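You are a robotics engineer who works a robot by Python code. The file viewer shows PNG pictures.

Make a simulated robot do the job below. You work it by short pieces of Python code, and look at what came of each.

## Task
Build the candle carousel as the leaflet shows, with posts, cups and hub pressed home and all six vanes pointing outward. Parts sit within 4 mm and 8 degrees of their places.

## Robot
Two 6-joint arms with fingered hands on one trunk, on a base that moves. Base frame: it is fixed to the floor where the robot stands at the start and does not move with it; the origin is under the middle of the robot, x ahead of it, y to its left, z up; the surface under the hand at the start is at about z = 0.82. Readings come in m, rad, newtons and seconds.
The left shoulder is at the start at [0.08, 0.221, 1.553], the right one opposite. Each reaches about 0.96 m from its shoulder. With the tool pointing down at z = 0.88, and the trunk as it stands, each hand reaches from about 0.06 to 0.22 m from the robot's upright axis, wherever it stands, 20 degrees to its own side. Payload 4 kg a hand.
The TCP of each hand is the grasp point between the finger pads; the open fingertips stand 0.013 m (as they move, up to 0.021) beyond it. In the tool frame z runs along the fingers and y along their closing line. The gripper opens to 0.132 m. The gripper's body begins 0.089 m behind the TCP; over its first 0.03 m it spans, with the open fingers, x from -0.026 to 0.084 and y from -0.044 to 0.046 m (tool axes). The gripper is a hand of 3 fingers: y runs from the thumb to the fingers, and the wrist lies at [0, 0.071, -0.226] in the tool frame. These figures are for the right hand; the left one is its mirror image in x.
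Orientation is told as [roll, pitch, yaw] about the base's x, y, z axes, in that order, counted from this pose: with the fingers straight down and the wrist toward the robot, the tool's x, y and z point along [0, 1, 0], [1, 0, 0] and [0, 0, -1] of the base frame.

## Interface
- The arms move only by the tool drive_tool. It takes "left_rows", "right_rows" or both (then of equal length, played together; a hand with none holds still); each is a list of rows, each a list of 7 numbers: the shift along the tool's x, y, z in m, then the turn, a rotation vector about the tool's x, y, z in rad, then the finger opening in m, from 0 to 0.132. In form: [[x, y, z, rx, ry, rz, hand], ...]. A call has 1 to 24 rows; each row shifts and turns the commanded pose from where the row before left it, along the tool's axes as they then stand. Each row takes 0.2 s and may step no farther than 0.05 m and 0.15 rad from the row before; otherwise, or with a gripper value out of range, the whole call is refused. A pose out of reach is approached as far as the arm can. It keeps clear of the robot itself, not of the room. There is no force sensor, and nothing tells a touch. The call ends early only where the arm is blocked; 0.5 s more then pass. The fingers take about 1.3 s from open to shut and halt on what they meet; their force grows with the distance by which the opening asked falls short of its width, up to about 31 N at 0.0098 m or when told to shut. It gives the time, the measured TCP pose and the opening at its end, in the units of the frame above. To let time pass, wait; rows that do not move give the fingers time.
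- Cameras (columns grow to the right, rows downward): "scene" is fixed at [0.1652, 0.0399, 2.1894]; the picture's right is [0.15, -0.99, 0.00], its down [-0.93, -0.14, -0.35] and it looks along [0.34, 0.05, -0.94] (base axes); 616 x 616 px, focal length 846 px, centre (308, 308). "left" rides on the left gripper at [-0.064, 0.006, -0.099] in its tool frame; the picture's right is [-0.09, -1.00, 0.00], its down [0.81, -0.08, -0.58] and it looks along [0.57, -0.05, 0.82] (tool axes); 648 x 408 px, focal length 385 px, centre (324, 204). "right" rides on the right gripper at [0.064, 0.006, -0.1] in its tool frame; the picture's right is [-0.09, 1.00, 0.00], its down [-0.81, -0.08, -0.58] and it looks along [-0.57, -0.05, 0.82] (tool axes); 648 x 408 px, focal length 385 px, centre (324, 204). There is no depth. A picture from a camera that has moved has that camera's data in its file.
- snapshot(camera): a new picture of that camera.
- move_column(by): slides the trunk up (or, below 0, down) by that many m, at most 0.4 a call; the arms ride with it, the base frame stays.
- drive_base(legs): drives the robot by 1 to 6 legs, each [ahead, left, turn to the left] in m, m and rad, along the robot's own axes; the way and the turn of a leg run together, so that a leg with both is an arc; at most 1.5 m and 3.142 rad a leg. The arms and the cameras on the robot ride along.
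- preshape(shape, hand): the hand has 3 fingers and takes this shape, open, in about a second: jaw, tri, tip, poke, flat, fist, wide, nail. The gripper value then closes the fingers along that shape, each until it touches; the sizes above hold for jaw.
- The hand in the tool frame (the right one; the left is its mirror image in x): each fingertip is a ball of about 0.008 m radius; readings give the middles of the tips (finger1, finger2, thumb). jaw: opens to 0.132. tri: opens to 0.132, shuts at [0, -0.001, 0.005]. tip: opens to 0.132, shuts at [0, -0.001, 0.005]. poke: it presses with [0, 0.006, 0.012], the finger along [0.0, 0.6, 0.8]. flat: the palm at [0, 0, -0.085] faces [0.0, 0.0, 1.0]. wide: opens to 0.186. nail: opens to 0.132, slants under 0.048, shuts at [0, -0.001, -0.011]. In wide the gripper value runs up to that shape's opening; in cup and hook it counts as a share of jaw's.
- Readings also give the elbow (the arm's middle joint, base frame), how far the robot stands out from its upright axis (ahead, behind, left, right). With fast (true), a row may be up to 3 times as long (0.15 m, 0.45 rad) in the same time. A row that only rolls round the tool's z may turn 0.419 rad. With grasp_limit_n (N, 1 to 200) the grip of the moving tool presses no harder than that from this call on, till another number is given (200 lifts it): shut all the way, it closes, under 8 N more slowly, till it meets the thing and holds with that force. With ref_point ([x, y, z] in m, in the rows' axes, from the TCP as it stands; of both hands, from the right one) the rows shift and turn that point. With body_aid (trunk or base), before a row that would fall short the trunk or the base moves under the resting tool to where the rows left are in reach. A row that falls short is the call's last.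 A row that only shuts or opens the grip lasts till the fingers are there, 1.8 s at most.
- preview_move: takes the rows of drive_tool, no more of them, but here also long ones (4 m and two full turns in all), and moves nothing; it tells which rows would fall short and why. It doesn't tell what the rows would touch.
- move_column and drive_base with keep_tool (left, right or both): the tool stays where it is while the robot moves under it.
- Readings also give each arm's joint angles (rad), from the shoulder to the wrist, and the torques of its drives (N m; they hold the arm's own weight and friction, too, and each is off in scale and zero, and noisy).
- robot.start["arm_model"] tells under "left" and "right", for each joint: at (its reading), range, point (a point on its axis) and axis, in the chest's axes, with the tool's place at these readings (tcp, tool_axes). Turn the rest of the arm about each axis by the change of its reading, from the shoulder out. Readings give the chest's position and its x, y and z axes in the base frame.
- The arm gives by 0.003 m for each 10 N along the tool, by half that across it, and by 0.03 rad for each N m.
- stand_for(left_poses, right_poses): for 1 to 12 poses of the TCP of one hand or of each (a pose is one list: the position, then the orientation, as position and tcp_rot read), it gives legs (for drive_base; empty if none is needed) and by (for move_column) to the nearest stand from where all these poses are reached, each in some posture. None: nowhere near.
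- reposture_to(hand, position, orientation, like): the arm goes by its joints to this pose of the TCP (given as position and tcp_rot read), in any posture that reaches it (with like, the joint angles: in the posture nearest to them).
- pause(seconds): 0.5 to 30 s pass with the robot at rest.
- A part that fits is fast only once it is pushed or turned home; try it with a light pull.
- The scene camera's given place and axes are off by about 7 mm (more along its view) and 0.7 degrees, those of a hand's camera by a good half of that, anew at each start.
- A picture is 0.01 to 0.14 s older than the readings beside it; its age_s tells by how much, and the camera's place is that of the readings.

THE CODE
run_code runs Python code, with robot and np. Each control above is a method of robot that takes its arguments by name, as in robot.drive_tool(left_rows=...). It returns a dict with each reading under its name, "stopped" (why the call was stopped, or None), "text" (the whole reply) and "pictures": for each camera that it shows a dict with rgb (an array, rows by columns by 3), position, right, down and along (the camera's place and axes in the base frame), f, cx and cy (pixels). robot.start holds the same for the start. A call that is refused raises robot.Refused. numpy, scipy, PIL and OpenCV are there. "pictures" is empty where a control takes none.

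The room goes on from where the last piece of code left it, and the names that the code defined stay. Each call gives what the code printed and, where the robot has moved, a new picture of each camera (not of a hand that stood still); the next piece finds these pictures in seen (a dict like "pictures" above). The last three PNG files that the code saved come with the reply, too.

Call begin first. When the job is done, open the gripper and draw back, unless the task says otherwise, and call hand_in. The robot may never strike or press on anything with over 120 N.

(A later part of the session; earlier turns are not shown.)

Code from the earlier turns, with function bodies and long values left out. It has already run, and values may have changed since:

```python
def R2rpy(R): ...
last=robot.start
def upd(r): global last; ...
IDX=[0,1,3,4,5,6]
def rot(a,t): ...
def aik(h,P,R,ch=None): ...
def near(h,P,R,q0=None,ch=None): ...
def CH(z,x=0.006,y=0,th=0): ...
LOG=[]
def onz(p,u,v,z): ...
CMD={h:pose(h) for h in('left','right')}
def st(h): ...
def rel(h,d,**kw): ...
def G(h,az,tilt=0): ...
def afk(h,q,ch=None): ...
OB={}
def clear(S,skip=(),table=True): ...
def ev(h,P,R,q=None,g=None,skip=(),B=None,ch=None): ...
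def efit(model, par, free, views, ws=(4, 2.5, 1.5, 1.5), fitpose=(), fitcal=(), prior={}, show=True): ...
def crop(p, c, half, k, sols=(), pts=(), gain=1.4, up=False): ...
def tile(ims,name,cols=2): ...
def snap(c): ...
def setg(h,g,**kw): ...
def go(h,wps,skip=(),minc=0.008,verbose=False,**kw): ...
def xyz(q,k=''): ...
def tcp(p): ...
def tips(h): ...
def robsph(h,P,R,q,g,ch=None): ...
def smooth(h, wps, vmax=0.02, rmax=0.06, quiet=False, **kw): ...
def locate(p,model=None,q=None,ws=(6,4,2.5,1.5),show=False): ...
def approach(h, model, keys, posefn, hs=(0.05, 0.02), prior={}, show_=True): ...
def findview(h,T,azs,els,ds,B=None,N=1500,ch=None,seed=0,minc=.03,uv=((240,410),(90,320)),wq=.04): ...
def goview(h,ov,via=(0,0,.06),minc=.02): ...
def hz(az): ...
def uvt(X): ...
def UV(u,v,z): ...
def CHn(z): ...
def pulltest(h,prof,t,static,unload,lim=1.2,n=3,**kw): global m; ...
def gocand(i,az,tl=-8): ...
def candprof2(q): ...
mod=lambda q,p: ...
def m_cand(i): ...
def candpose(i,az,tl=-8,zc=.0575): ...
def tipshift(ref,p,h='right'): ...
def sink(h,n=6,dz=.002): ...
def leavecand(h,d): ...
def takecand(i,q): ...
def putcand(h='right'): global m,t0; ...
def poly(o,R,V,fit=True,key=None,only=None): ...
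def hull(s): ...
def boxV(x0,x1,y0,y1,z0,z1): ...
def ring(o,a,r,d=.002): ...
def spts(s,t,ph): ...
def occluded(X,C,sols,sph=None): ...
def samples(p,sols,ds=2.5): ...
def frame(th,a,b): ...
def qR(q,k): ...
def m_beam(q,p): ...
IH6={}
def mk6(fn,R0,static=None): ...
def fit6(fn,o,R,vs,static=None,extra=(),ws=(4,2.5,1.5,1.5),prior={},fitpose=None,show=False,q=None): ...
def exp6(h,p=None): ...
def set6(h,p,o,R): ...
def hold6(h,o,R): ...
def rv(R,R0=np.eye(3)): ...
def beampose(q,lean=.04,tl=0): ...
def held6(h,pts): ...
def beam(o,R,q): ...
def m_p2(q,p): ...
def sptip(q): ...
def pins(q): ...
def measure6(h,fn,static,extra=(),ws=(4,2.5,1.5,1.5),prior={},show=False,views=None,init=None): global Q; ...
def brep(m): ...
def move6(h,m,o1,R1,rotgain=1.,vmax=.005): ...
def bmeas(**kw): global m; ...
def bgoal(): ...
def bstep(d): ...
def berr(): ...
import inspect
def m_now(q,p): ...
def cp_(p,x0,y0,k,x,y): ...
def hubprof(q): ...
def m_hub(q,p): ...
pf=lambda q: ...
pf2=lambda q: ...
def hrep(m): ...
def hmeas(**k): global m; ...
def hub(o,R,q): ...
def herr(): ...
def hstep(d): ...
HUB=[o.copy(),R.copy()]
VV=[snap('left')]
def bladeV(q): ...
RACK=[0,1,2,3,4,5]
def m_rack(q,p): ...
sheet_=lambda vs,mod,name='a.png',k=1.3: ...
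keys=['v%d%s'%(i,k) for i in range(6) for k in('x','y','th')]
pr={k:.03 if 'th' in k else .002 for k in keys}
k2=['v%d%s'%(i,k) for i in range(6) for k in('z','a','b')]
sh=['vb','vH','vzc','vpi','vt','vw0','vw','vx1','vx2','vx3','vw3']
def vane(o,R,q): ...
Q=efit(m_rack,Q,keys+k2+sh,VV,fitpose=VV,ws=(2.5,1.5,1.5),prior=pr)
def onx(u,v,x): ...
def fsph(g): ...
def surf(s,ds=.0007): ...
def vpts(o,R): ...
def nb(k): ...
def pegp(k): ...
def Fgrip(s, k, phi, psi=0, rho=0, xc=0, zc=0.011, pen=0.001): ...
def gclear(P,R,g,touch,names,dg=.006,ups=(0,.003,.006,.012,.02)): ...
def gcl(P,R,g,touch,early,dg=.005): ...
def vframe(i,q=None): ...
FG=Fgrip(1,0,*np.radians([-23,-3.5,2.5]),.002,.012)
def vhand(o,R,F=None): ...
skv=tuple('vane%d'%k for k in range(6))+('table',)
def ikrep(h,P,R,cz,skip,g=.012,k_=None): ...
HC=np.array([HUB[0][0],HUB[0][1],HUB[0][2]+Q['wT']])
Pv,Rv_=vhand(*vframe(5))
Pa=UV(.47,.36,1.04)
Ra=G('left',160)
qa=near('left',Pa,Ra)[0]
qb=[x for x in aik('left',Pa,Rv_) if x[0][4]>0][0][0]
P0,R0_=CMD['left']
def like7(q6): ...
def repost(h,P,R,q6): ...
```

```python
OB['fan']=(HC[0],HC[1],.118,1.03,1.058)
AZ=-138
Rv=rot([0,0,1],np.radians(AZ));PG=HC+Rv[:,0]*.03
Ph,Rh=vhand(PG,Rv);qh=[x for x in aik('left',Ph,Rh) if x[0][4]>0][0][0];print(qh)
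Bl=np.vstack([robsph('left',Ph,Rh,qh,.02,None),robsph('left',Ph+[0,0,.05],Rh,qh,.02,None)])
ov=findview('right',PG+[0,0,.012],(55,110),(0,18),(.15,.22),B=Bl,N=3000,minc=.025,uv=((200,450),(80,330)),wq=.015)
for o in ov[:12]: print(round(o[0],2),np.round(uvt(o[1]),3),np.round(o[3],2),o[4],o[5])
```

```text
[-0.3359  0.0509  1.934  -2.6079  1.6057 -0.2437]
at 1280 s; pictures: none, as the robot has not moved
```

```python
ov=findview('right',PG+[0,0,.012],(40,220),(-5,30),(.16,.27),B=Bl,N=7000,minc=.022,uv=((150,500),(60,350)),wq=.005)
print(len(ov))
for o in sorted(ov,key=lambda o:o[5][0])[:60:2]: print(round(o[0],2),np.round(uvt(o[1]),3),np.round(o[3],2),o[4],o[5])
```

```text
0.07 [ 0.5068 -0.0259  1.119 ] [ 0.41 -0.23  1.98  1.62 -1.59  2.18] (0.05, 'fan') (119, 22, 0.26, 301, 64)
0.05 [ 0.5379 -0.0134  1.0926] [-0.11 -0.06  2.21 -0.04 -1.73 -2.25] (0.038, 'fan') (107, 28, 0.25, 447, 179)
0.05 [ 0.4849 -0.0083  1.0756] [ 0.2  -0.17  2.01  1.26 -1.64  2.34] (0.026, 'fan') (123, 20, 0.21, 162, 112)
95
-0.0 [ 0.389 -0.143  1.068] [-1.33 -0.3   1.26 -2.47 -1.59 -2.05] (0.026, 'fan') (40, 8, 0.22, 247, 295)
-0.06 [ 0.373 -0.141  1.075] [-1.39 -0.28  1.24 -2.52 -1.79 -1.78] (0.027, 'fan') (44, 6, 0.24, 330, 288)
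-0.07 [ 0.407 -0.155  1.048] [-1.33 -0.2   1.24 -2.25 -1.83 -1.73] (0.024, 'fan') (45, 4, 0.21, 253, 341)
-0.08 [ 0.348 -0.133  1.074] [ 0.25 -0.35  1.55  1.32 -1.82 -1.85] (0.042, 'fan') (59, -2, 0.25, 287, 347)
-0.13 [ 0.404 -0.157  1.105] [ 0.17 -0.35  1.41  1.8  -1.84 -1.24] (0.025, 'fan') (65, 9, 0.23, 257, 317)
-0.08 [ 0.45  -0.175  1.089] [-0.45 -0.35  2.41 -0.43 -1.7  -1.32] (0.029, 'fan') (71, 27, 0.21, 460, 114)
-0.12 [ 0.384 -0.193  1.023] [-0.12 -0.34  2.23 -0.02 -1.77 -1.82] (0.028, 'fan') (76, 12, 0.25, 462, 333)
-0.13 [ 0.415 -0.21   0.987] [ 0.37 -0.23  1.74  0.58 -1.81 -1.74] (0.022, 'fan') (81, -4, 0.26, 491, 125)
-0.14 [ 0.457 -0.192  1.056] [ 0.24 -0.36  2.11  0.53 -1.45 -1.87] (0.024, 'fan') (85, 6, 0.23, 387, 94)
-0.07 [ 0.457 -0.185  1.121] [-0.02 -0.3   2.41  0.17 -1.53 -2.05] (0.039, 'fan') (90, 27, 0.25, 351, 106)
0.05 [ 0.446 -0.218  1.049] [ 0.41 -0.21  1.86  0.81 -1.62 -2.31] (0.04, 'fan') (93, -1, 0.27, 332, 139)
0.0 [ 0.458 -0.209  1.077] [-0.14 -0.2   2.29 -0.08 -1.65 -2.24] (0.028, 'fan') (97, 24, 0.25, 419, 244)
-0.1 [ 0.47  -0.193  1.157] [ 0.29 -0.35  1.66  2.17 -1.88  0.2 ] (0.056, 'fan') (97, 29, 0.27, 366, 346)
-0.04 [ 0.431 -0.185  1.118] [ 0.01 -0.21  2.34  0.43 -1.64 -2.67] (0.033, 'fan') (100, 27, 0.25, 239, 189)
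-0.0 [ 0.441 -0.218  1.017] [ 0.1  -0.1   1.92  0.33 -1.74 -2.47] (0.031, 'fan') (102, 4, 0.26, 404, 315)
-0.17 [ 0.45  -0.224  0.994] [ 0.58 -0.33  1.46  1.92 -1.79  1.  ] (0.024, 'fan') (104, -4, 0.27, 180, 172)
-0.01 [ 0.453 -0.156  1.142] [ 0.09 -0.05  2.1   0.75 -1.77 -2.43] (0.026, 'other') (106, 26, 0.23, 170, 94)
-0.01 [ 0.485 -0.23   1.066] [-0.1  -0.06  2.15 -0.07 -1.72 -2.46] (0.026, 'fan') (108, 23, 0.26, 452, 280)
-0.06 [ 0.427 -0.211  1.064] [ 0.5  -0.31  1.86  1.66 -1.69  1.96] (0.035, 'fan') (110, 9, 0.25, 204, 67)
-0.12 [ 0.523 -0.198  1.064] [ 0.23 -0.18  1.23  2.25 -1.83  0.2 ] (0.023, 'fan') (111, 8, 0.24, 246, 329)
-0.12 [ 0.496 -0.193  1.084] [-0.12  0.05  2.05  0.06 -1.84 -2.42] (0.022, 'fan') (114, 27, 0.24, 402, 218)
-0.06 [ 0.451 -0.181  1.08 ] [ 0.14 -0.32  2.21  1.07 -1.39  2.38] (0.028, 'other') (116, 25, 0.22, 199, 163)
-0.07 [ 0.458 -0.202  1.135] [ 0.44 -0.25  1.7   2.15 -1.77  1.62] (0.031, 'fan') (116, 20, 0.26, 447, 70)
-0.14 [ 0.479 -0.188  1.147] [ 0.38 -0.34  1.94  1.96 -1.43  1.78] (0.035, 'fan') (117, 25, 0.26, 447, 102)
0.02 [ 0.494 -0.215  1.085] [ 0.41 -0.26  1.92  1.62 -1.76  1.21] (0.049, 'fan') (118, 27, 0.26, 221, 183)
0.07 [ 0.464 -0.206  1.119] [ 0.41 -0.23  1.98  1.62 -1.59  2.18] (0.05, 'fan') (119, 22, 0.26, 301, 64)
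-0.09 [ 0.533 -0.217  1.068] [-0.02  0.13  1.89  0.12 -1.81 -2.39] (0.027, 'fan') (121, 20, 0.26, 472, 179)
0.03 [ 0.467 -0.185  1.093] [ 0.34 -0.18  1.83  1.6  -1.52  2.39] (0.027, 'fan') (122, 11, 0.23, 281, 62)
0.05 [ 0.45  -0.182  1.076] [ 0.2  -0.17  2.01  1.26 -1.64  2.34] (0.026, 'fan') (123, 20, 0.21, 162, 112)
-0.14 [ 0.497 -0.225  1.038] [ 0.14  0.23  1.46  0.62 -1.87 -2.79] (0.037, 'fan') (124, 1, 0.27, 327, 251)
at 1280 s; pictures: none, as the robot has not moved
```

```python
ov=findview('right',PG+[0,0,.012],(85,108),(0,12),(.21,.26),B=Bl,N=5000,minc=.028,uv=((200,450),(90,320)),wq=.015)
for o in ov[:6]: print(round(o[0],2),np.round(uvt(o[1]),3),np.round(o[3],2),o[4],o[5])
```

```text
0.05 [ 0.5154 -0.0336  1.0785] [ 0.28 -0.26  2.14  0.56 -1.49 -2.24] (0.042, 'fan') (96, 10, 0.26, 375, 108)
0.02 [ 0.4678 -0.0433  1.0204] [ 0.14 -0.21  2.01  0.39 -1.65 -2.4 ] (0.034, 'fan') (94, 3, 0.26, 380, 303)
0.02 [ 0.4707 -0.0425  1.0342] [ 0.15 -0.2   2.04  0.51 -1.62 -2.69] (0.034, 'fan') (100, 5, 0.26, 303, 310)
0.05 [ 0.469 -0.216  1.078] [ 0.28 -0.26  2.14  0.56 -1.49 -2.24] (0.042, 'fan') (96, 10, 0.26, 375, 108)
0.02 [ 0.421 -0.208  1.02 ] [ 0.14 -0.21  2.01  0.39 -1.65 -2.4 ] (0.034, 'fan') (94, 3, 0.26, 380, 303)
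0.02 [ 0.424 -0.208  1.034] [ 0.15 -0.2   2.04  0.51 -1.62 -2.69] (0.034, 'fan') (100, 5, 0.26, 303, 310)
0.02 [ 0.448 -0.2    1.061] [ 0.24 -0.25  2.07  0.52 -1.66 -2.01] (0.031, 'fan') (90, 9, 0.25, 369, 145)
0.02 [ 0.459 -0.203  1.058] [ 0.31 -0.23  1.97  0.63 -1.68 -1.87] (0.031, 'fan') (89, 7, 0.24, 362, 93)
0.02 [ 0.409 -0.191  1.032] [ 0.22 -0.28  2.02  0.6  -1.58 -2.42] (0.037, 'fan') (89, 1, 0.25, 323, 272)
at 1280 s; pictures: none, as the robot has not moved
```

```python
setg('right',.132,grasp_limit_n=10)
goview('right',[ov[3]]);OBSR=(CMD['right'][0].copy(),CMD['right'][1].copy())
p=snap('right');locate(p,m_now,ws=(8,6,4,2.5,1.5),show=True);print(p['dp'])
o,R,qq=fit6(hub,HUB[0],HUB[1],[p],m_now,['rth'],show=True)
tile([crop(p,(324,204),(324,204),2,m_now(qq,p)+hub(o,R,qq))],'a.png',1)
```

```text
view (90, 9, 0.25, 369, 145) (0.21110684014659453, (0.047, 'fan'), np.float64(0.09029065423671845))
right t 1286.3 P [ 0.4919 -0.0248  1.0608] err mm [ 2.4  1.5 -0. ] mrad [ 3. -3. -3.] open 0.1322 q [ 0.24 -0.26  2.08  0.52 -1.65 -2.01] cz 1.5394
n [1123] med [0.46]
[-0.0007 -0.0005 -0.0001  0.0011 -0.0007  0.    ]
n [1400] med [0.44]
hx=493.99(0.09) hy=123.43(0.48) hz=1022.99(0.14) hrx=26.57(3.34) hry=-6.34(2.55) hrz=-3.44(3.00) rth=3484.03(3.66)
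at 1286 s; pictures: scene, right, a.png
```

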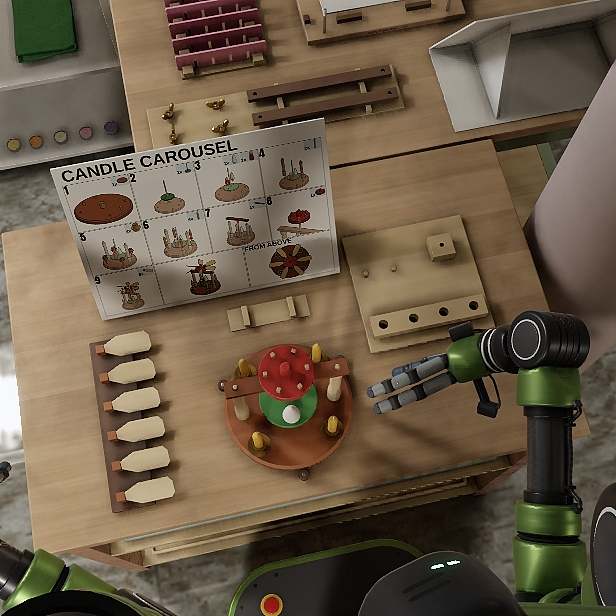

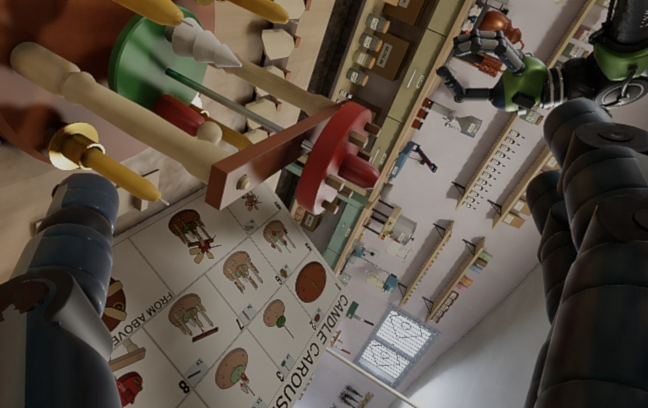

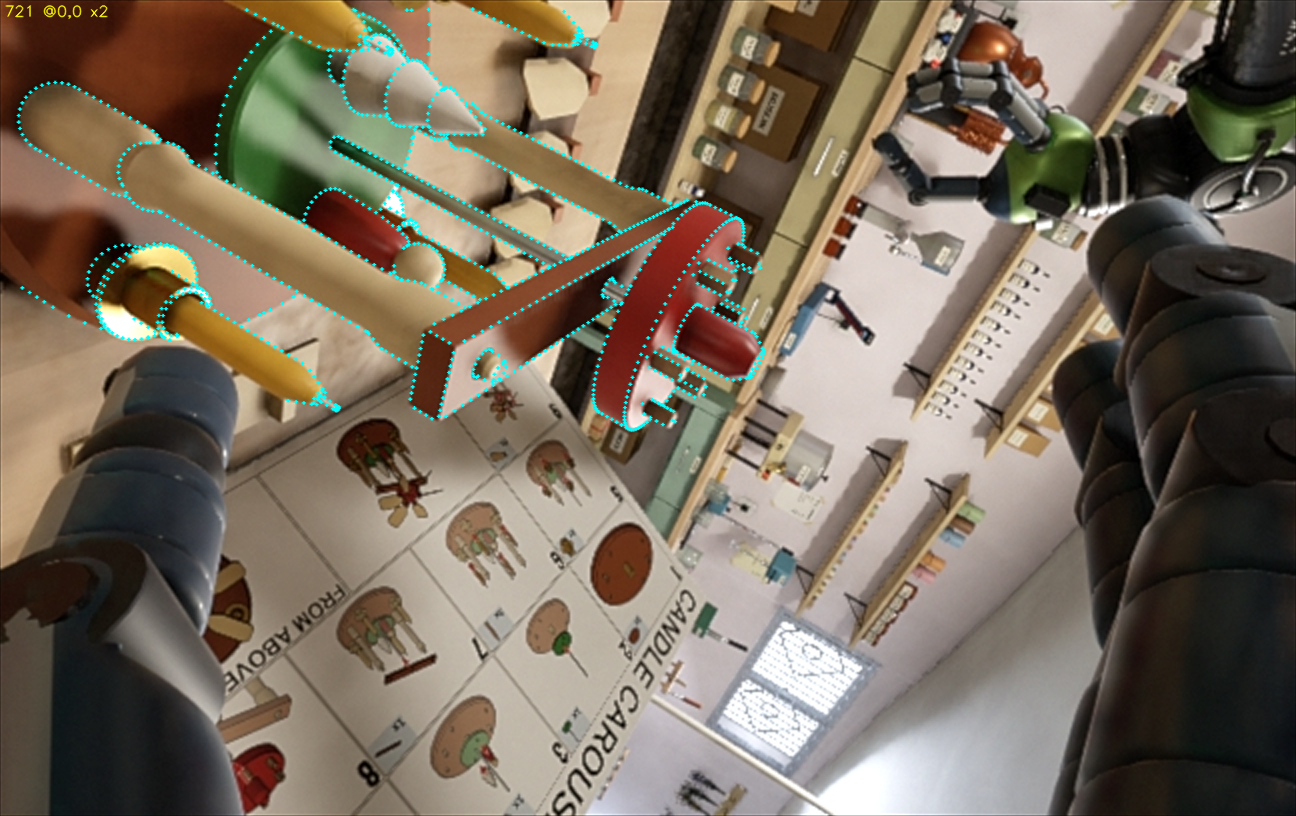

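```python
Q['vH']=.0155;Q['vt']=.0008
def vkeys(i): return ['v%d%s'%(i,k) for k in('x','y','z','th')]
def vprior(i): return dict(zip(vkeys(i),(.003,.003,.002,.02)))
def m_one(i):
    return lambda q,p:vane(xyz(q,'v%d'%i),qR(q,'v%d'%i),q)
I=5
pf=lambda q:vhand(*vframe(I,q))
P,R=pf(Q)
setg('left',.016,grasp_limit_n=5)
go('left',[(P+[0,0,.09],R)],step=.02,minc=.02,verbose=True)
P,R,q,p=approach('left',m_one(I),vkeys(I),pf,hs=(.045,.022),prior=vprior(I))
tile([crop(p,(324,170),(200,150),3,m_one(I)(q,p))],'a.png',1)
```

```text
wp [0.3099 0.3575 0.9347] q [ 0.64 -0.33  1.95 -2.66  1.18 -0.22] margin 0.2 min 0.2 jump 0.04 clear (0.069, 'vane5')
left t 1290.8 P [0.3102 0.3579 0.9344] err mm [ 0.3  0.4 -0.3] mrad [ 3.  4. -3.] open 0.0151 q [ 0.65 -0.34  1.96 -2.66  1.18 -0.24] cz 1.5405
n [158] med [0.25]
v5x=307.71(0.20) v5y=359.98(0.26) v5z=825.94(0.43) v5th=-1206.60(1.74)
off [ 0.5163 -0.4966  0.3408]
n [160] med [0.31]
v5x=307.57(0.17) v5y=360.33(0.23) v5z=827.88(0.30) v5th=-1208.65(1.77)
off [ 1.0734 -0.4243 -0.0549]
at 1294 s; pictures: scene, left, a.png
```

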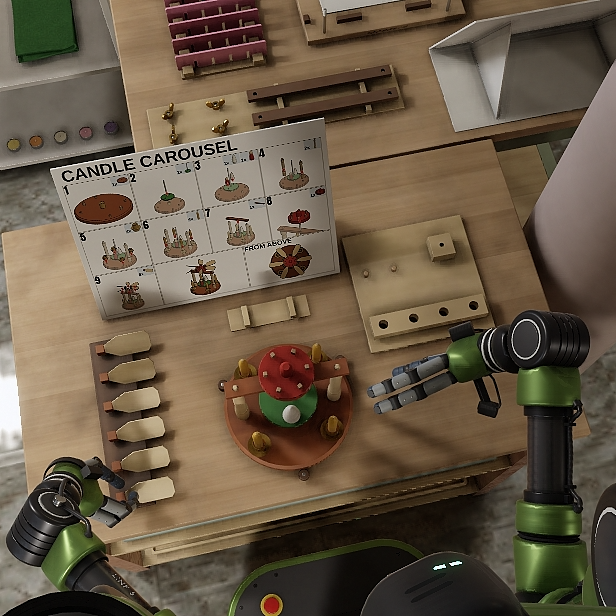

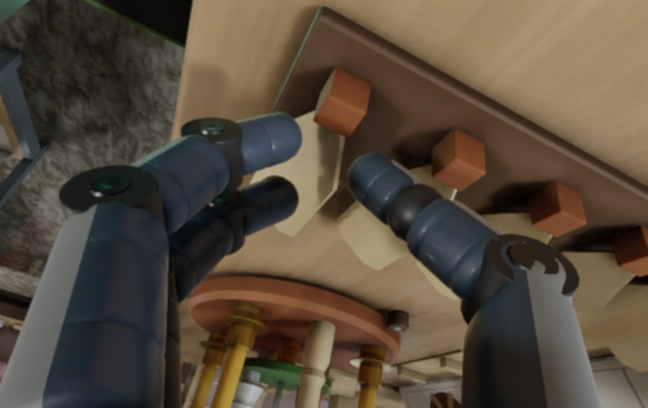

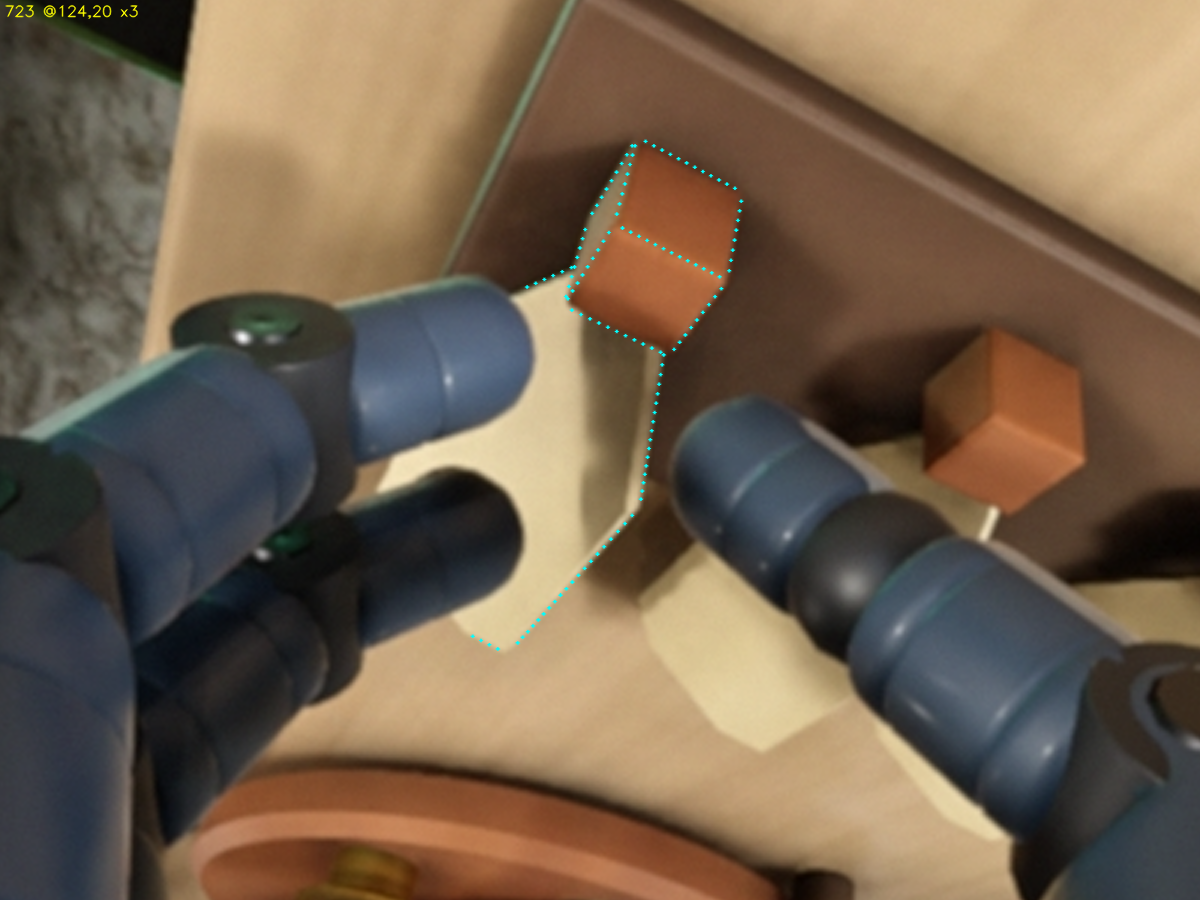

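```python
for p_,u,v in[(VV[5],216,10),(VV[5],146,125),(VV[3],423,313),(VV[1],588,141)]: print(uvt(onz(p_,u,v,.8262)))
RT=rot([0,0,1],np.radians(20.75));o0=UV(.542,.228,.82)
Q.update(K0=-.151,K1=.151,K2=-.045,K3=.017,KH=.0062)
def plate(q): return [dict(poly(o0,RT,boxV(q['K0'],q['K1'],q['K2'],q['K3'],0,q['KH'])),sil=True)]
def m_rack(q,p): return plate(q)+sum([vane(xyz(q,'v%d'%i),qR(q,'v%d'%i),q) for i in RACK],[])
VV2=VV+[LOG[722],LOG[723]]
for p_ in VV2[-2:]: locate(p_,m_rack)
sheet_([VV2[1],VV2[5],VV2[6],VV2[7]],m_rack)
```

```text
[0.397 0.249 0.826]
[0.397 0.18  0.826]
[0.686 0.245 0.826]
[0.686 0.247 0.826]
at 1294 s; pictures: a.png
```

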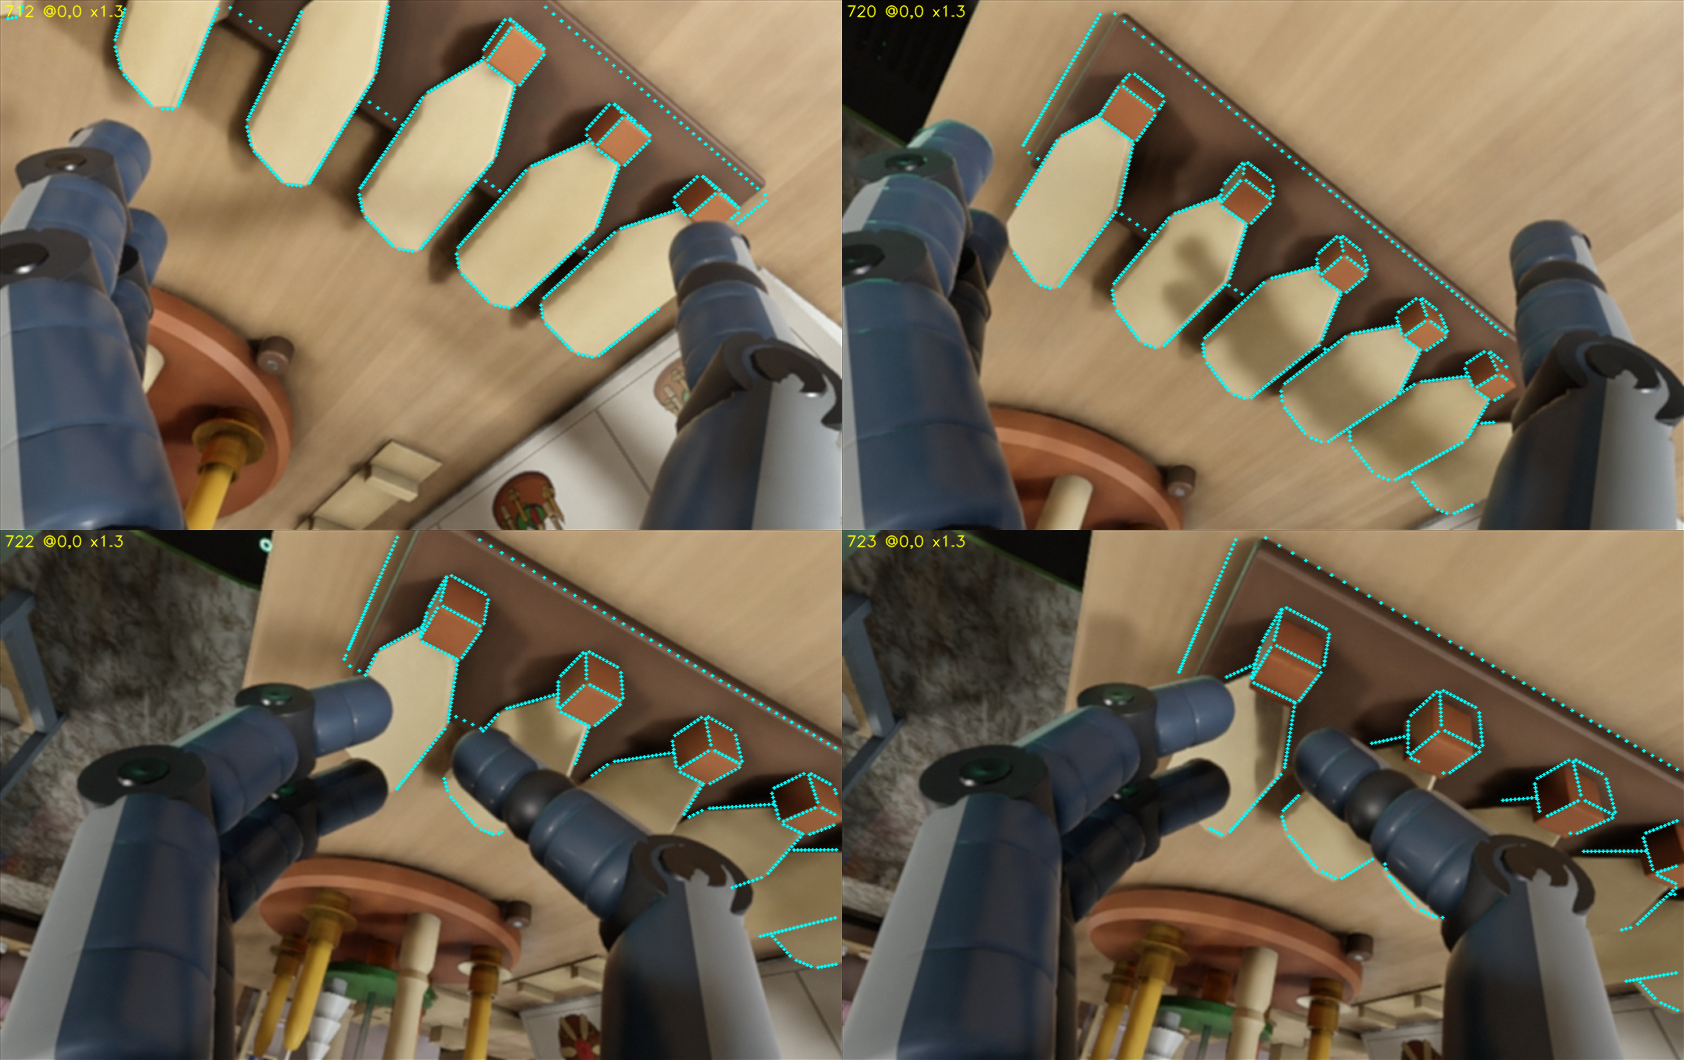

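```python
Q.update(K0=-.1452,K1=.1448,K2=-.048,K3=.0195,KH=.006,vH=.0165,vzc=.0115,vt=.001,vpi=np.radians(34.5))
for i in range(6): Q['v%dz'%i]=.826;Q['v%da'%i]=0;Q['v%db'%i]=0
for p_ in VV2[-2:]: p_.pop('dp');locate(p_,m_rack,ws=(8,6,4,2.5))
pr.update({k:.0003 if k[-1]=='z' else .01 for k in k2});pk=['K0','K1','K2','K3','KH'];pr.update({k:.002 for k in pk});pr['KH']=.0003
Q=efit(m_rack,Q,keys+k2+sh+pk,VV2,fitpose=VV2,ws=(3,2,1.5,1.5),prior=pr)
tile([crop(p,xyz(Q,'v%d'%i)+hz(-69)*.01,(90,70),4,m_rack(Q,p),gain=1.15) for p,i in[(VV[2],3),(VV2[7],5),(VV2[7],4),(VV[3],2)]],'a.png')
```

```text
n [670, 816, 835, 851, 1046, 897, 669, 619] med [0.16, 0.16, 0.2, 0.2, 0.22, 0.2, 0.26, 0.33]
v0x=542.10(0.43) v0y=451.83(0.28) v0th=-1211.11(1.87) v1x=494.78(0.36) v1y=433.85(0.27) v1th=-1208.89(1.40) v2x=447.68(0.32) v2y=415.82(0.27) v2th=-1209.52(0.94) v3x=400.72(0.29) v3y=397.77(0.27) v3th=-1209.63(0.80) v4x=353.51(0.27) v4y=379.72(0.28) v4th=-1208.08(0.73) v5x=306.44(0.28) v5y=361.75(0.29) v5th=-1209.41(0.76) v0z=826.51(0.16) v0a=-3.99(4.99) v0b=5.99(3.07) v1z=826.66(0.13) v1a=2.51(4.15) v1b=7.17(2.48) v2z=826.46(0.11) v2a=3.16(3.20) v2b=9.96(1.91) v3z=826.31(0.11) v3a=1.56(2.81) v3b=10.66(1.66) v4z=826.30(0.11) v4a=3.70(2.69) v4b=10.36(1.67) v5z=826.11(0.13) v5a=1.55(3.00) v5b=10.06(2.02) vb=6.99(0.01) vH=15.33(0.07) vzc=11.06(0.07) vpi=578.14(3.06) vt=0.54(0.05) vw0=7.02(0.03) vw=17.99(0.03) vx1=30.14(0.08) vx2=78.57(0.15) vx3=84.76(0.13) vw3=10.15(0.12) K0=-145.71(0.29) K1=145.26(0.46) K2=-49.73(0.32) K3=19.79(0.27) KH=5.73(0.20)
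at 1294 s; pictures: a.png
```

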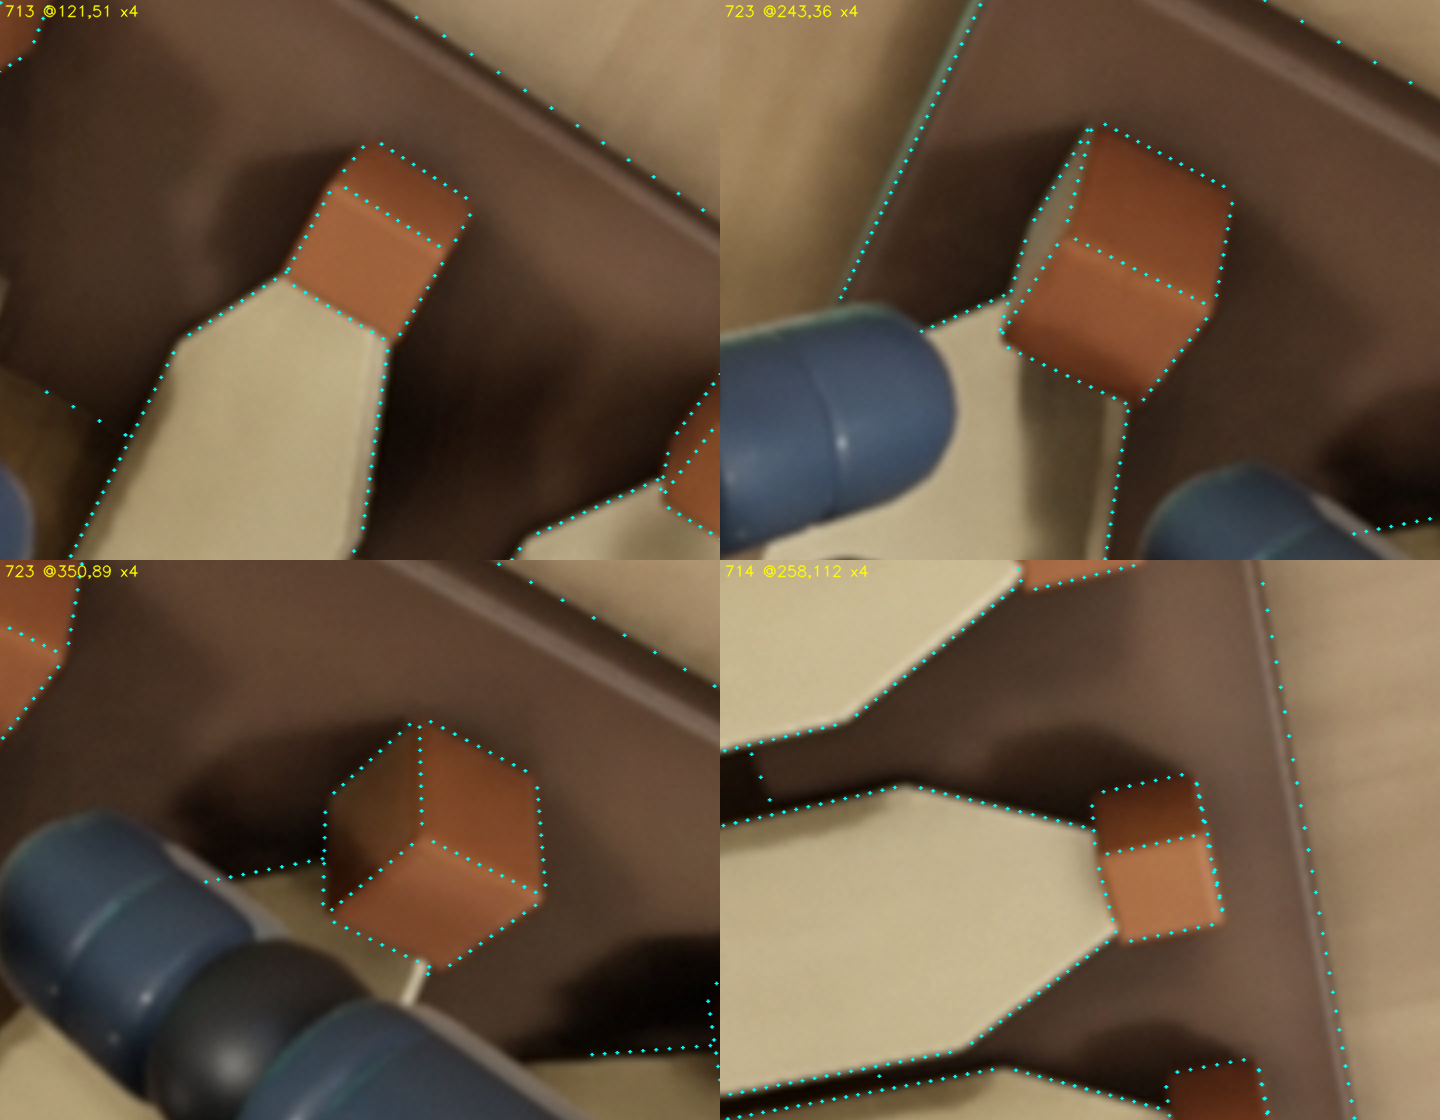

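```python
def vservo(P,tol=.0005,n_=4,vmax=.005):
    for i in range(n_):
        p=locate(snap('left'),m_rack,ws=(8,5,3,2,1.5));d=P-tcp(p)[0];print('to go',np.round(vframe(I)[1].T@d*1e3,1))
        if np.linalg.norm(d)<tol or i==n_-1: break
        assert np.linalg.norm(d[:2])<.007 and abs(d[2])<.06
        smooth('left',[(CMD['left'][0]+d,CMD['left'][1])],vmax=vmax,quiet=True)
    return p
P,R=pf(Q)
p=vservo(P+[0,0,.012],.001,2)
p=vservo(P)
print(rv(tcp(p)[1],R))
tile([crop(p,(324,170),(130,100),4.5,m_rack(Q,p))],'a.png',1)
```

```text
to go [-0.4  0.5 -8.4]
to go [-0.1 -0.2 -0.4]
to go [ -0.1  -0.2 -12.4]
to go [ 0.3 -0.4  0. ]
[ 0.0036  0.0002 -0.0019]
at 1296 s; pictures: scene, left, a.png
```

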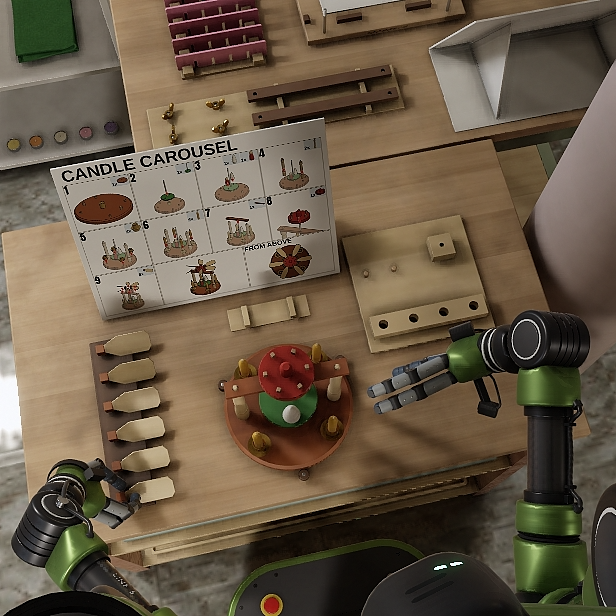

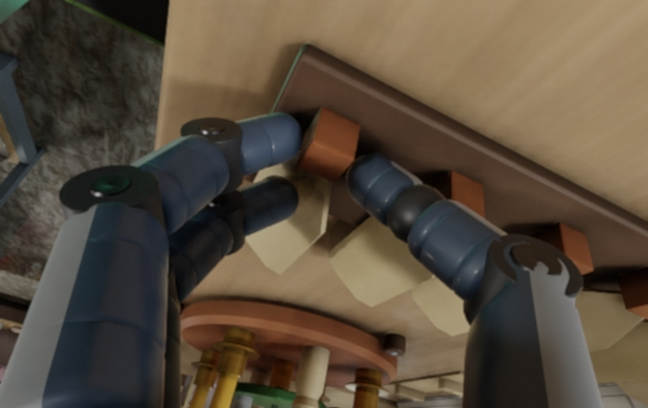

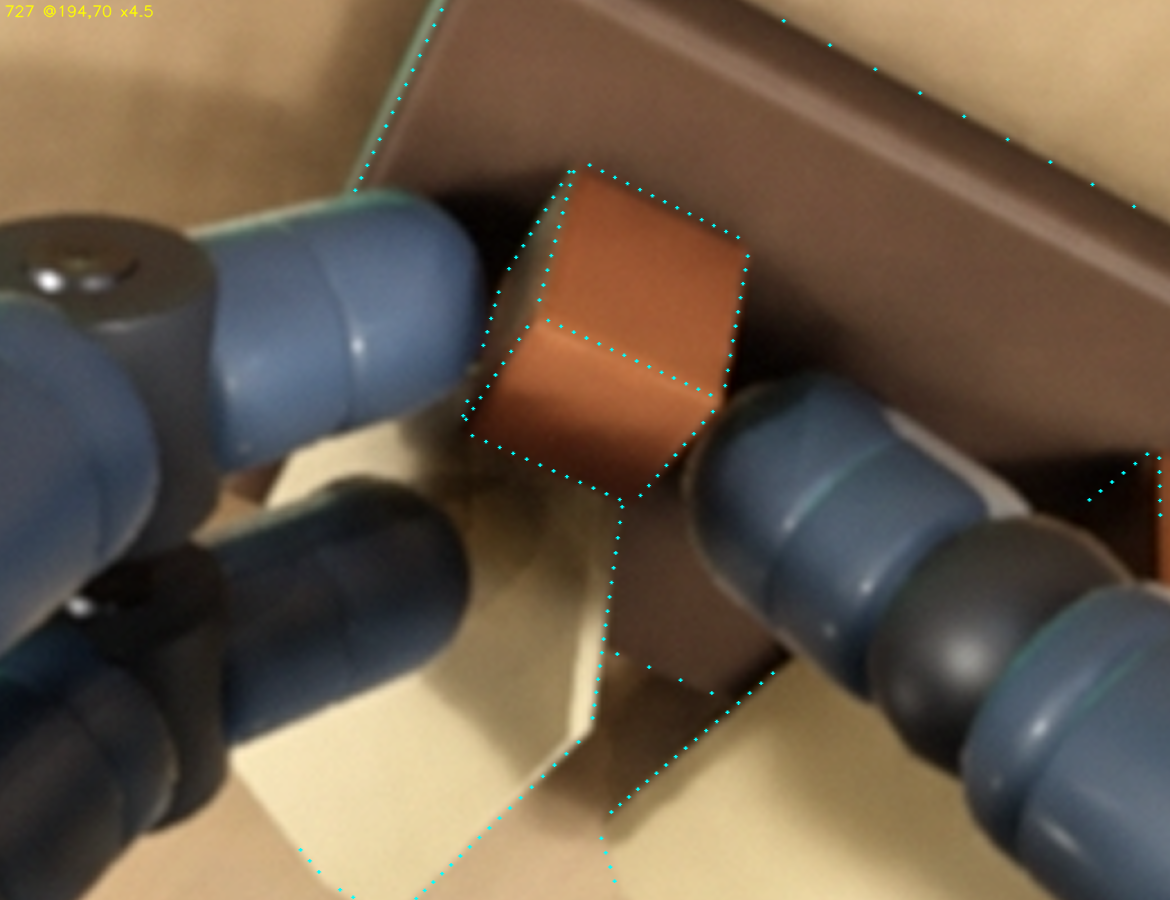

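```python
ims=[]
for g in(.0125,.009,.0055):
    setg('left',g,grasp_limit_n=8);upd(robot.pause(seconds=.5));tips('left');p=snap('left');locate(p,m_rack);ims.append(p)
tile([crop(p,(324,170),(100,85),3.2,m_rack(Q,p)) for p in ims],'a.png',2)
```

```text
left open 0.0143 tips [[-12.4, 13.1, 4.2], [12.3, 12.4, 3.6], [-0.5, -13.1, 1.8]]
left open 0.0134 tips [[-11.6, 12.5, 4.7], [12.3, 12.4, 3.6], [0.8, -12.4, 2.4]]
left open 0.0134 tips [[-11.6, 12.5, 4.7], [12.3, 12.4, 3.6], [0.8, -12.4, 2.4]]
at 1300 s; pictures: scene, left, a.png
```

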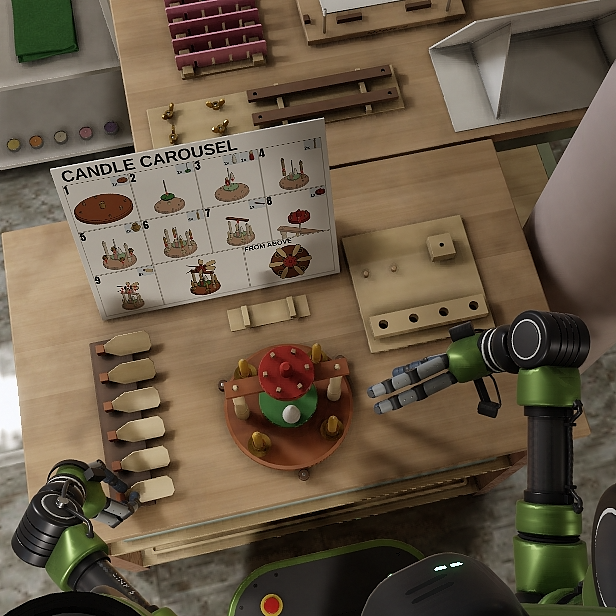

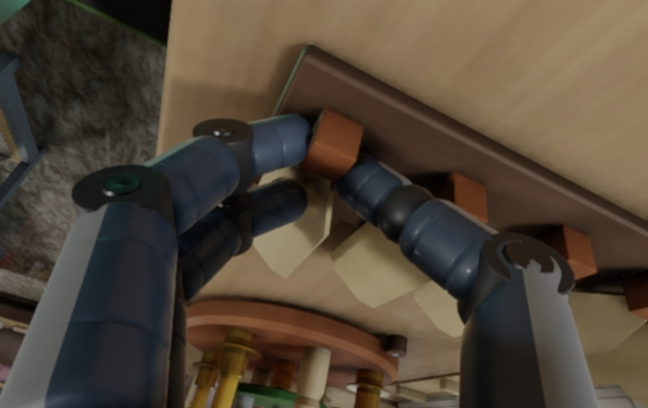

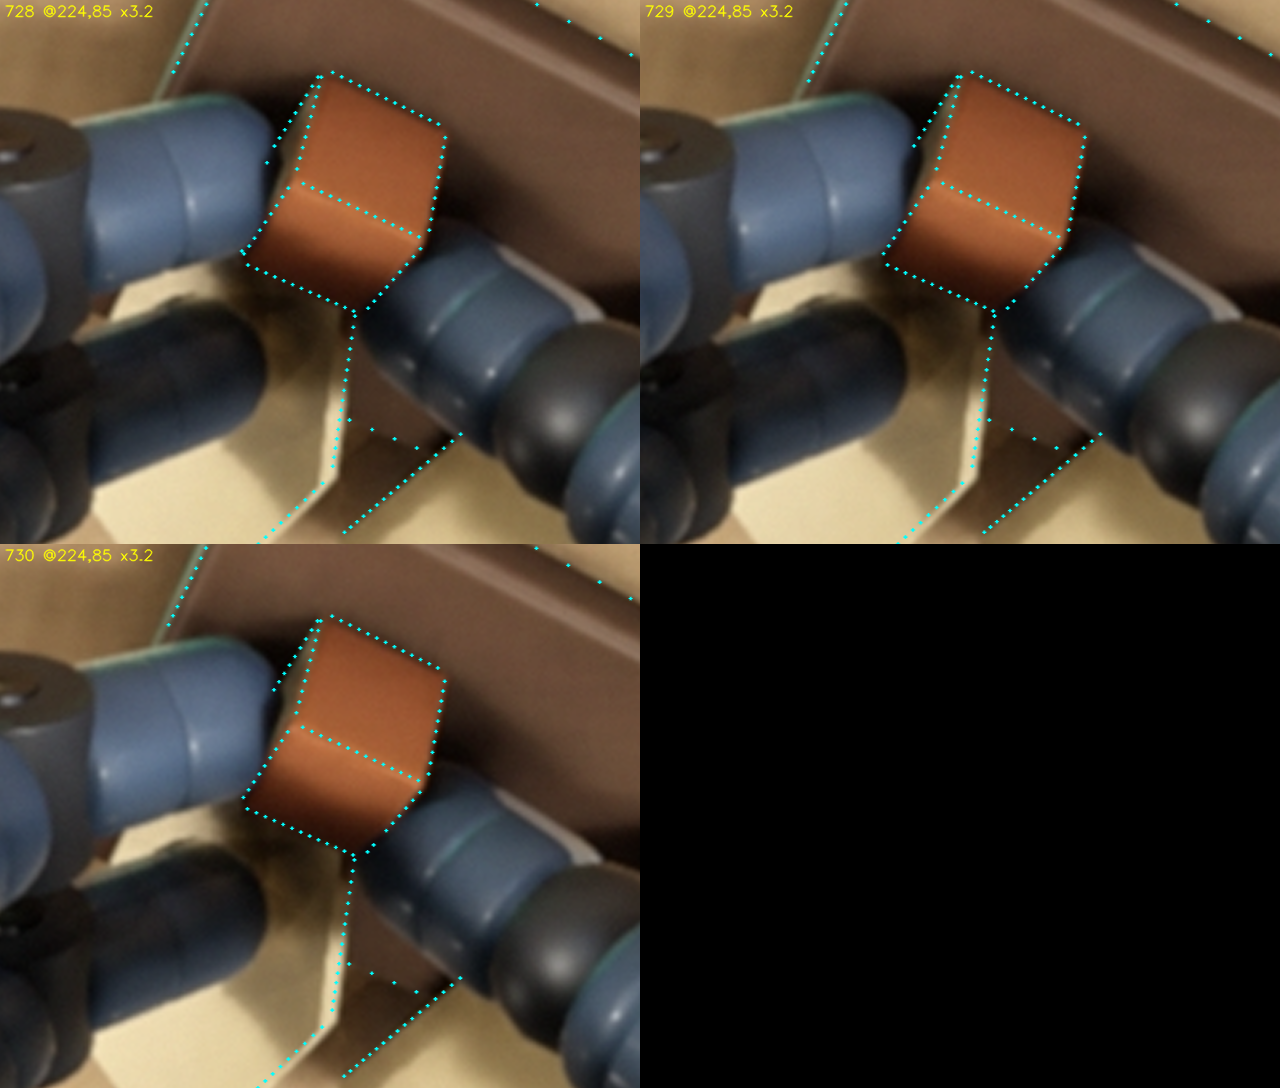

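```python
RACK=[0,1,2,3,4]
def vmeas1(static,init=None,ws=(4,2.5,1.5,1.5),show=False,prior={}):
    p=locate(snap('left'),static,ws=(7,4,2.5))
    pr_=dict(hx=.001,hy=.001,hz=.001);pr_.update(prior)
    o,R,q_=fit6(vane,*(init or exp6('left',p)),[p],static,ws=ws,prior=pr_,show=show);set6('left',p,o,R);return o,R,p
def vrep(o,R,o0,R0_): print('pos',np.round(R0_.T@(o-o0)*1e3,2),'rot mrad',np.round(R0_.T@rv(R,R0_)*1e3,0),'| in hand',np.round(IH6['left'][0]*1e3,2))
ov_,Rv0=xyz(Q,'v5'),qR(Q,'v5')
o,R,p=vmeas1(m_rack,(ov_,Rv0),ws=(6,4,2.5,1.5),show=True);vrep(o,R,ov_,Rv0);ims=[(p,o,R)]
for i in range(3):
    rel('left',[0,0,.003],step=.003,quiet=True);o,R,p=vmeas1(m_rack,ws=(6,4,2.5,1.5));vrep(o,R,ov_,Rv0);ims.append((p,o,R))
tile([crop(p,(324,180),(110,100),3,m_rack(Q,p)+vane(o,R,Q)) for p,o,R in ims],'a.png',2)
```

```text
n [453] med [0.43]
hx=307.50(0.22) hy=361.64(0.31) hz=826.18(0.35) hrx=0.57(4.46) hry=-11.13(5.54) hrz=23.80(1.91)
pos [0.47 0.96 0.07] rot mrad [11. -4. 24.] | in hand [-11.65  -3.13  13.98]
pos [0.76 1.07 1.58] rot mrad [24. 27. 39.] | in hand [-11.81  -3.03  14.8 ]
pos [0.3  1.   4.59] rot mrad [14. 72. 49.] | in hand [-12.32  -2.79  14.39]
pos [0.08 0.98 8.15] rot mrad [31. 85. 45.] | in hand [-12.36  -3.    14.09]
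at 1302 s; pictures: scene, left, a.png
```

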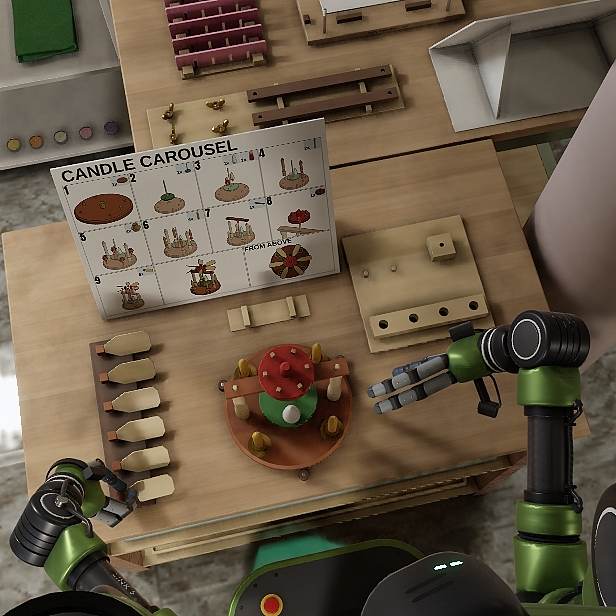

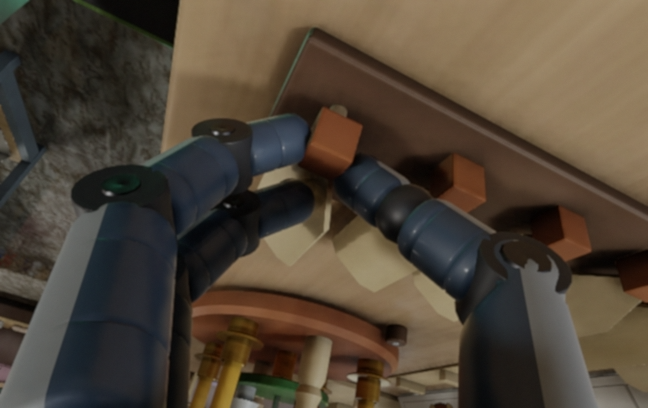

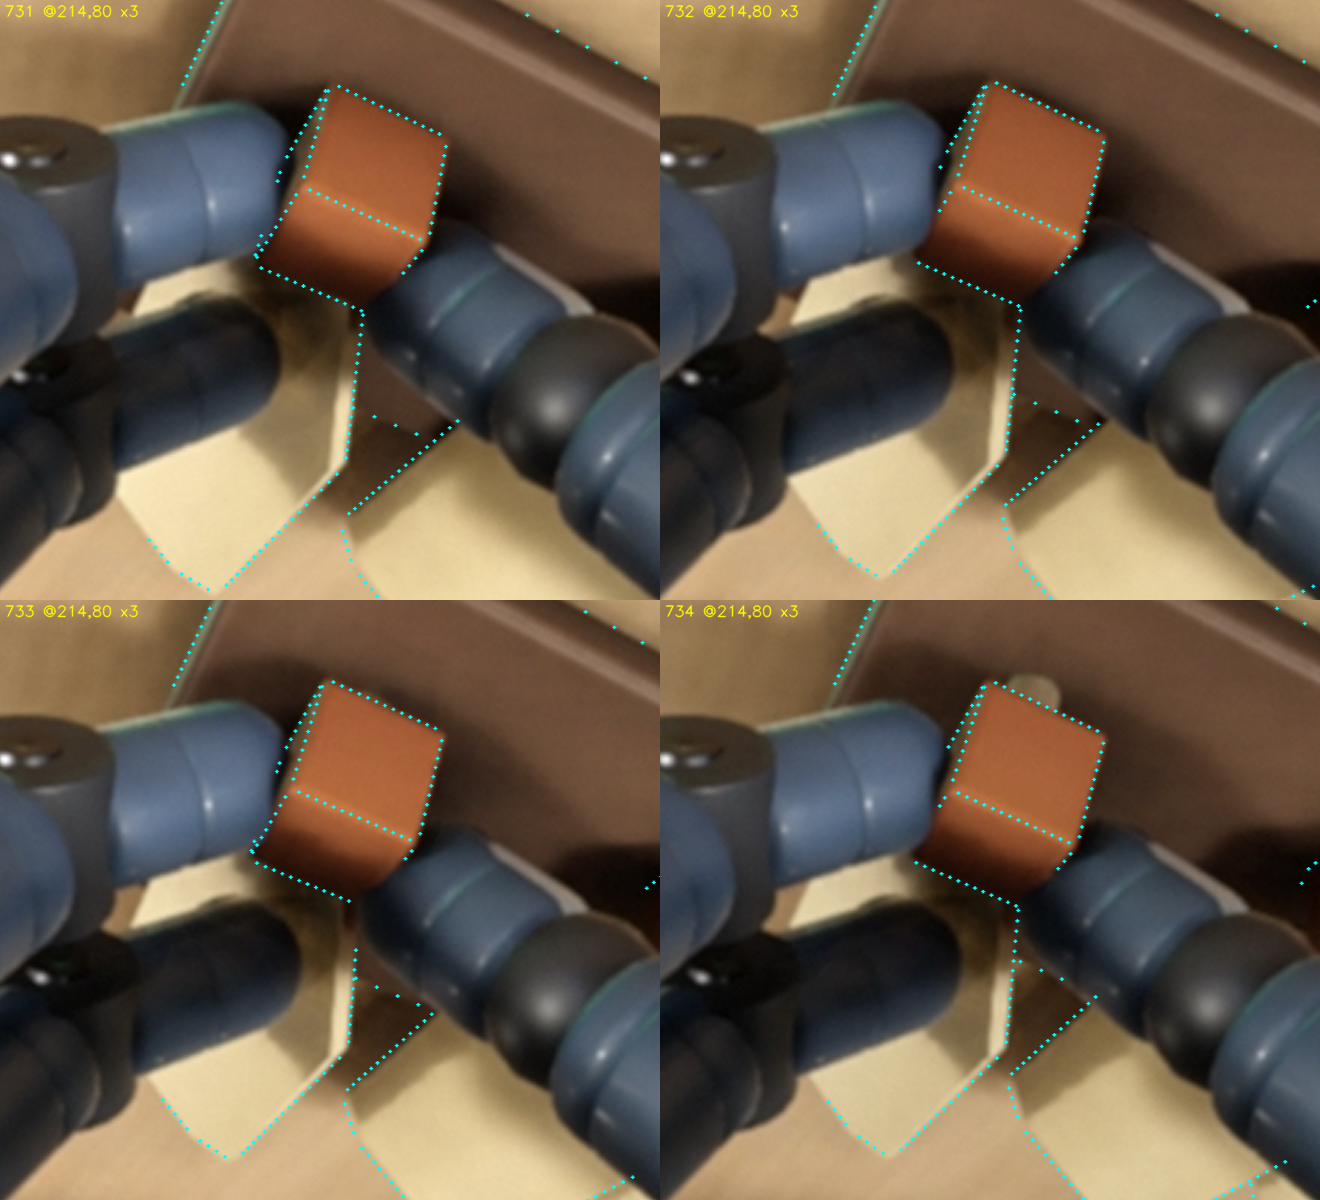

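```python
ims=[]
for i in range(4):
    rel('left',[0,0,.003],step=.003,quiet=True);o,R,p=vmeas1(m_rack,ws=(6,4,2.5,1.5));vrep(o,R,ov_,Rv0);ims.append((p,o,R));tips('left')
    if (Rv0.T@rv(R,Rv0))[1]>.2: break
tile([crop(p,(324,170),(110,110),3,m_rack(Q,p)+vane(o,R,Q)) for p,o,R in ims],'a.png',2)
```

```text
pos [-1.65  2.28 12.65] rot mrad [ 75. 175.  28.] | in hand [-13.11  -3.86  12.43]
left open 0.0116 tips [[-11.6, 13.6, 5.1], [12.2, 9.2, 3.9], [-0.3, -11.9, 3.1]]
pos [-1.88  0.44 16.2 ] rot mrad [ 77. 180.  28.] | in hand [-13.21  -3.86  12.17]
left open 0.0116 tips [[-11.6, 13.6, 5.1], [12.2, 9.2, 3.9], [-0.3, -11.9, 3.1]]
pos [-1.25  0.52 19.54] rot mrad [ 82. 181.  30.] | in hand [-13.24  -3.88  12.1 ]
left open 0.0116 tips [[-11.6, 13.6, 5.1], [12.2, 9.2, 3.9], [-0.3, -11.9, 3.1]]
pos [-1.68  0.26 23.08] rot mrad [ 79. 178.  28.] | in hand [-13.11  -3.87  12.25]
left open 0.0116 tips [[-11.6, 13.6, 5.1], [12.2, 9.2, 3.9], [-0.3, -11.9, 3.1]]
at 1304 s; pictures: scene, left, a.png
```

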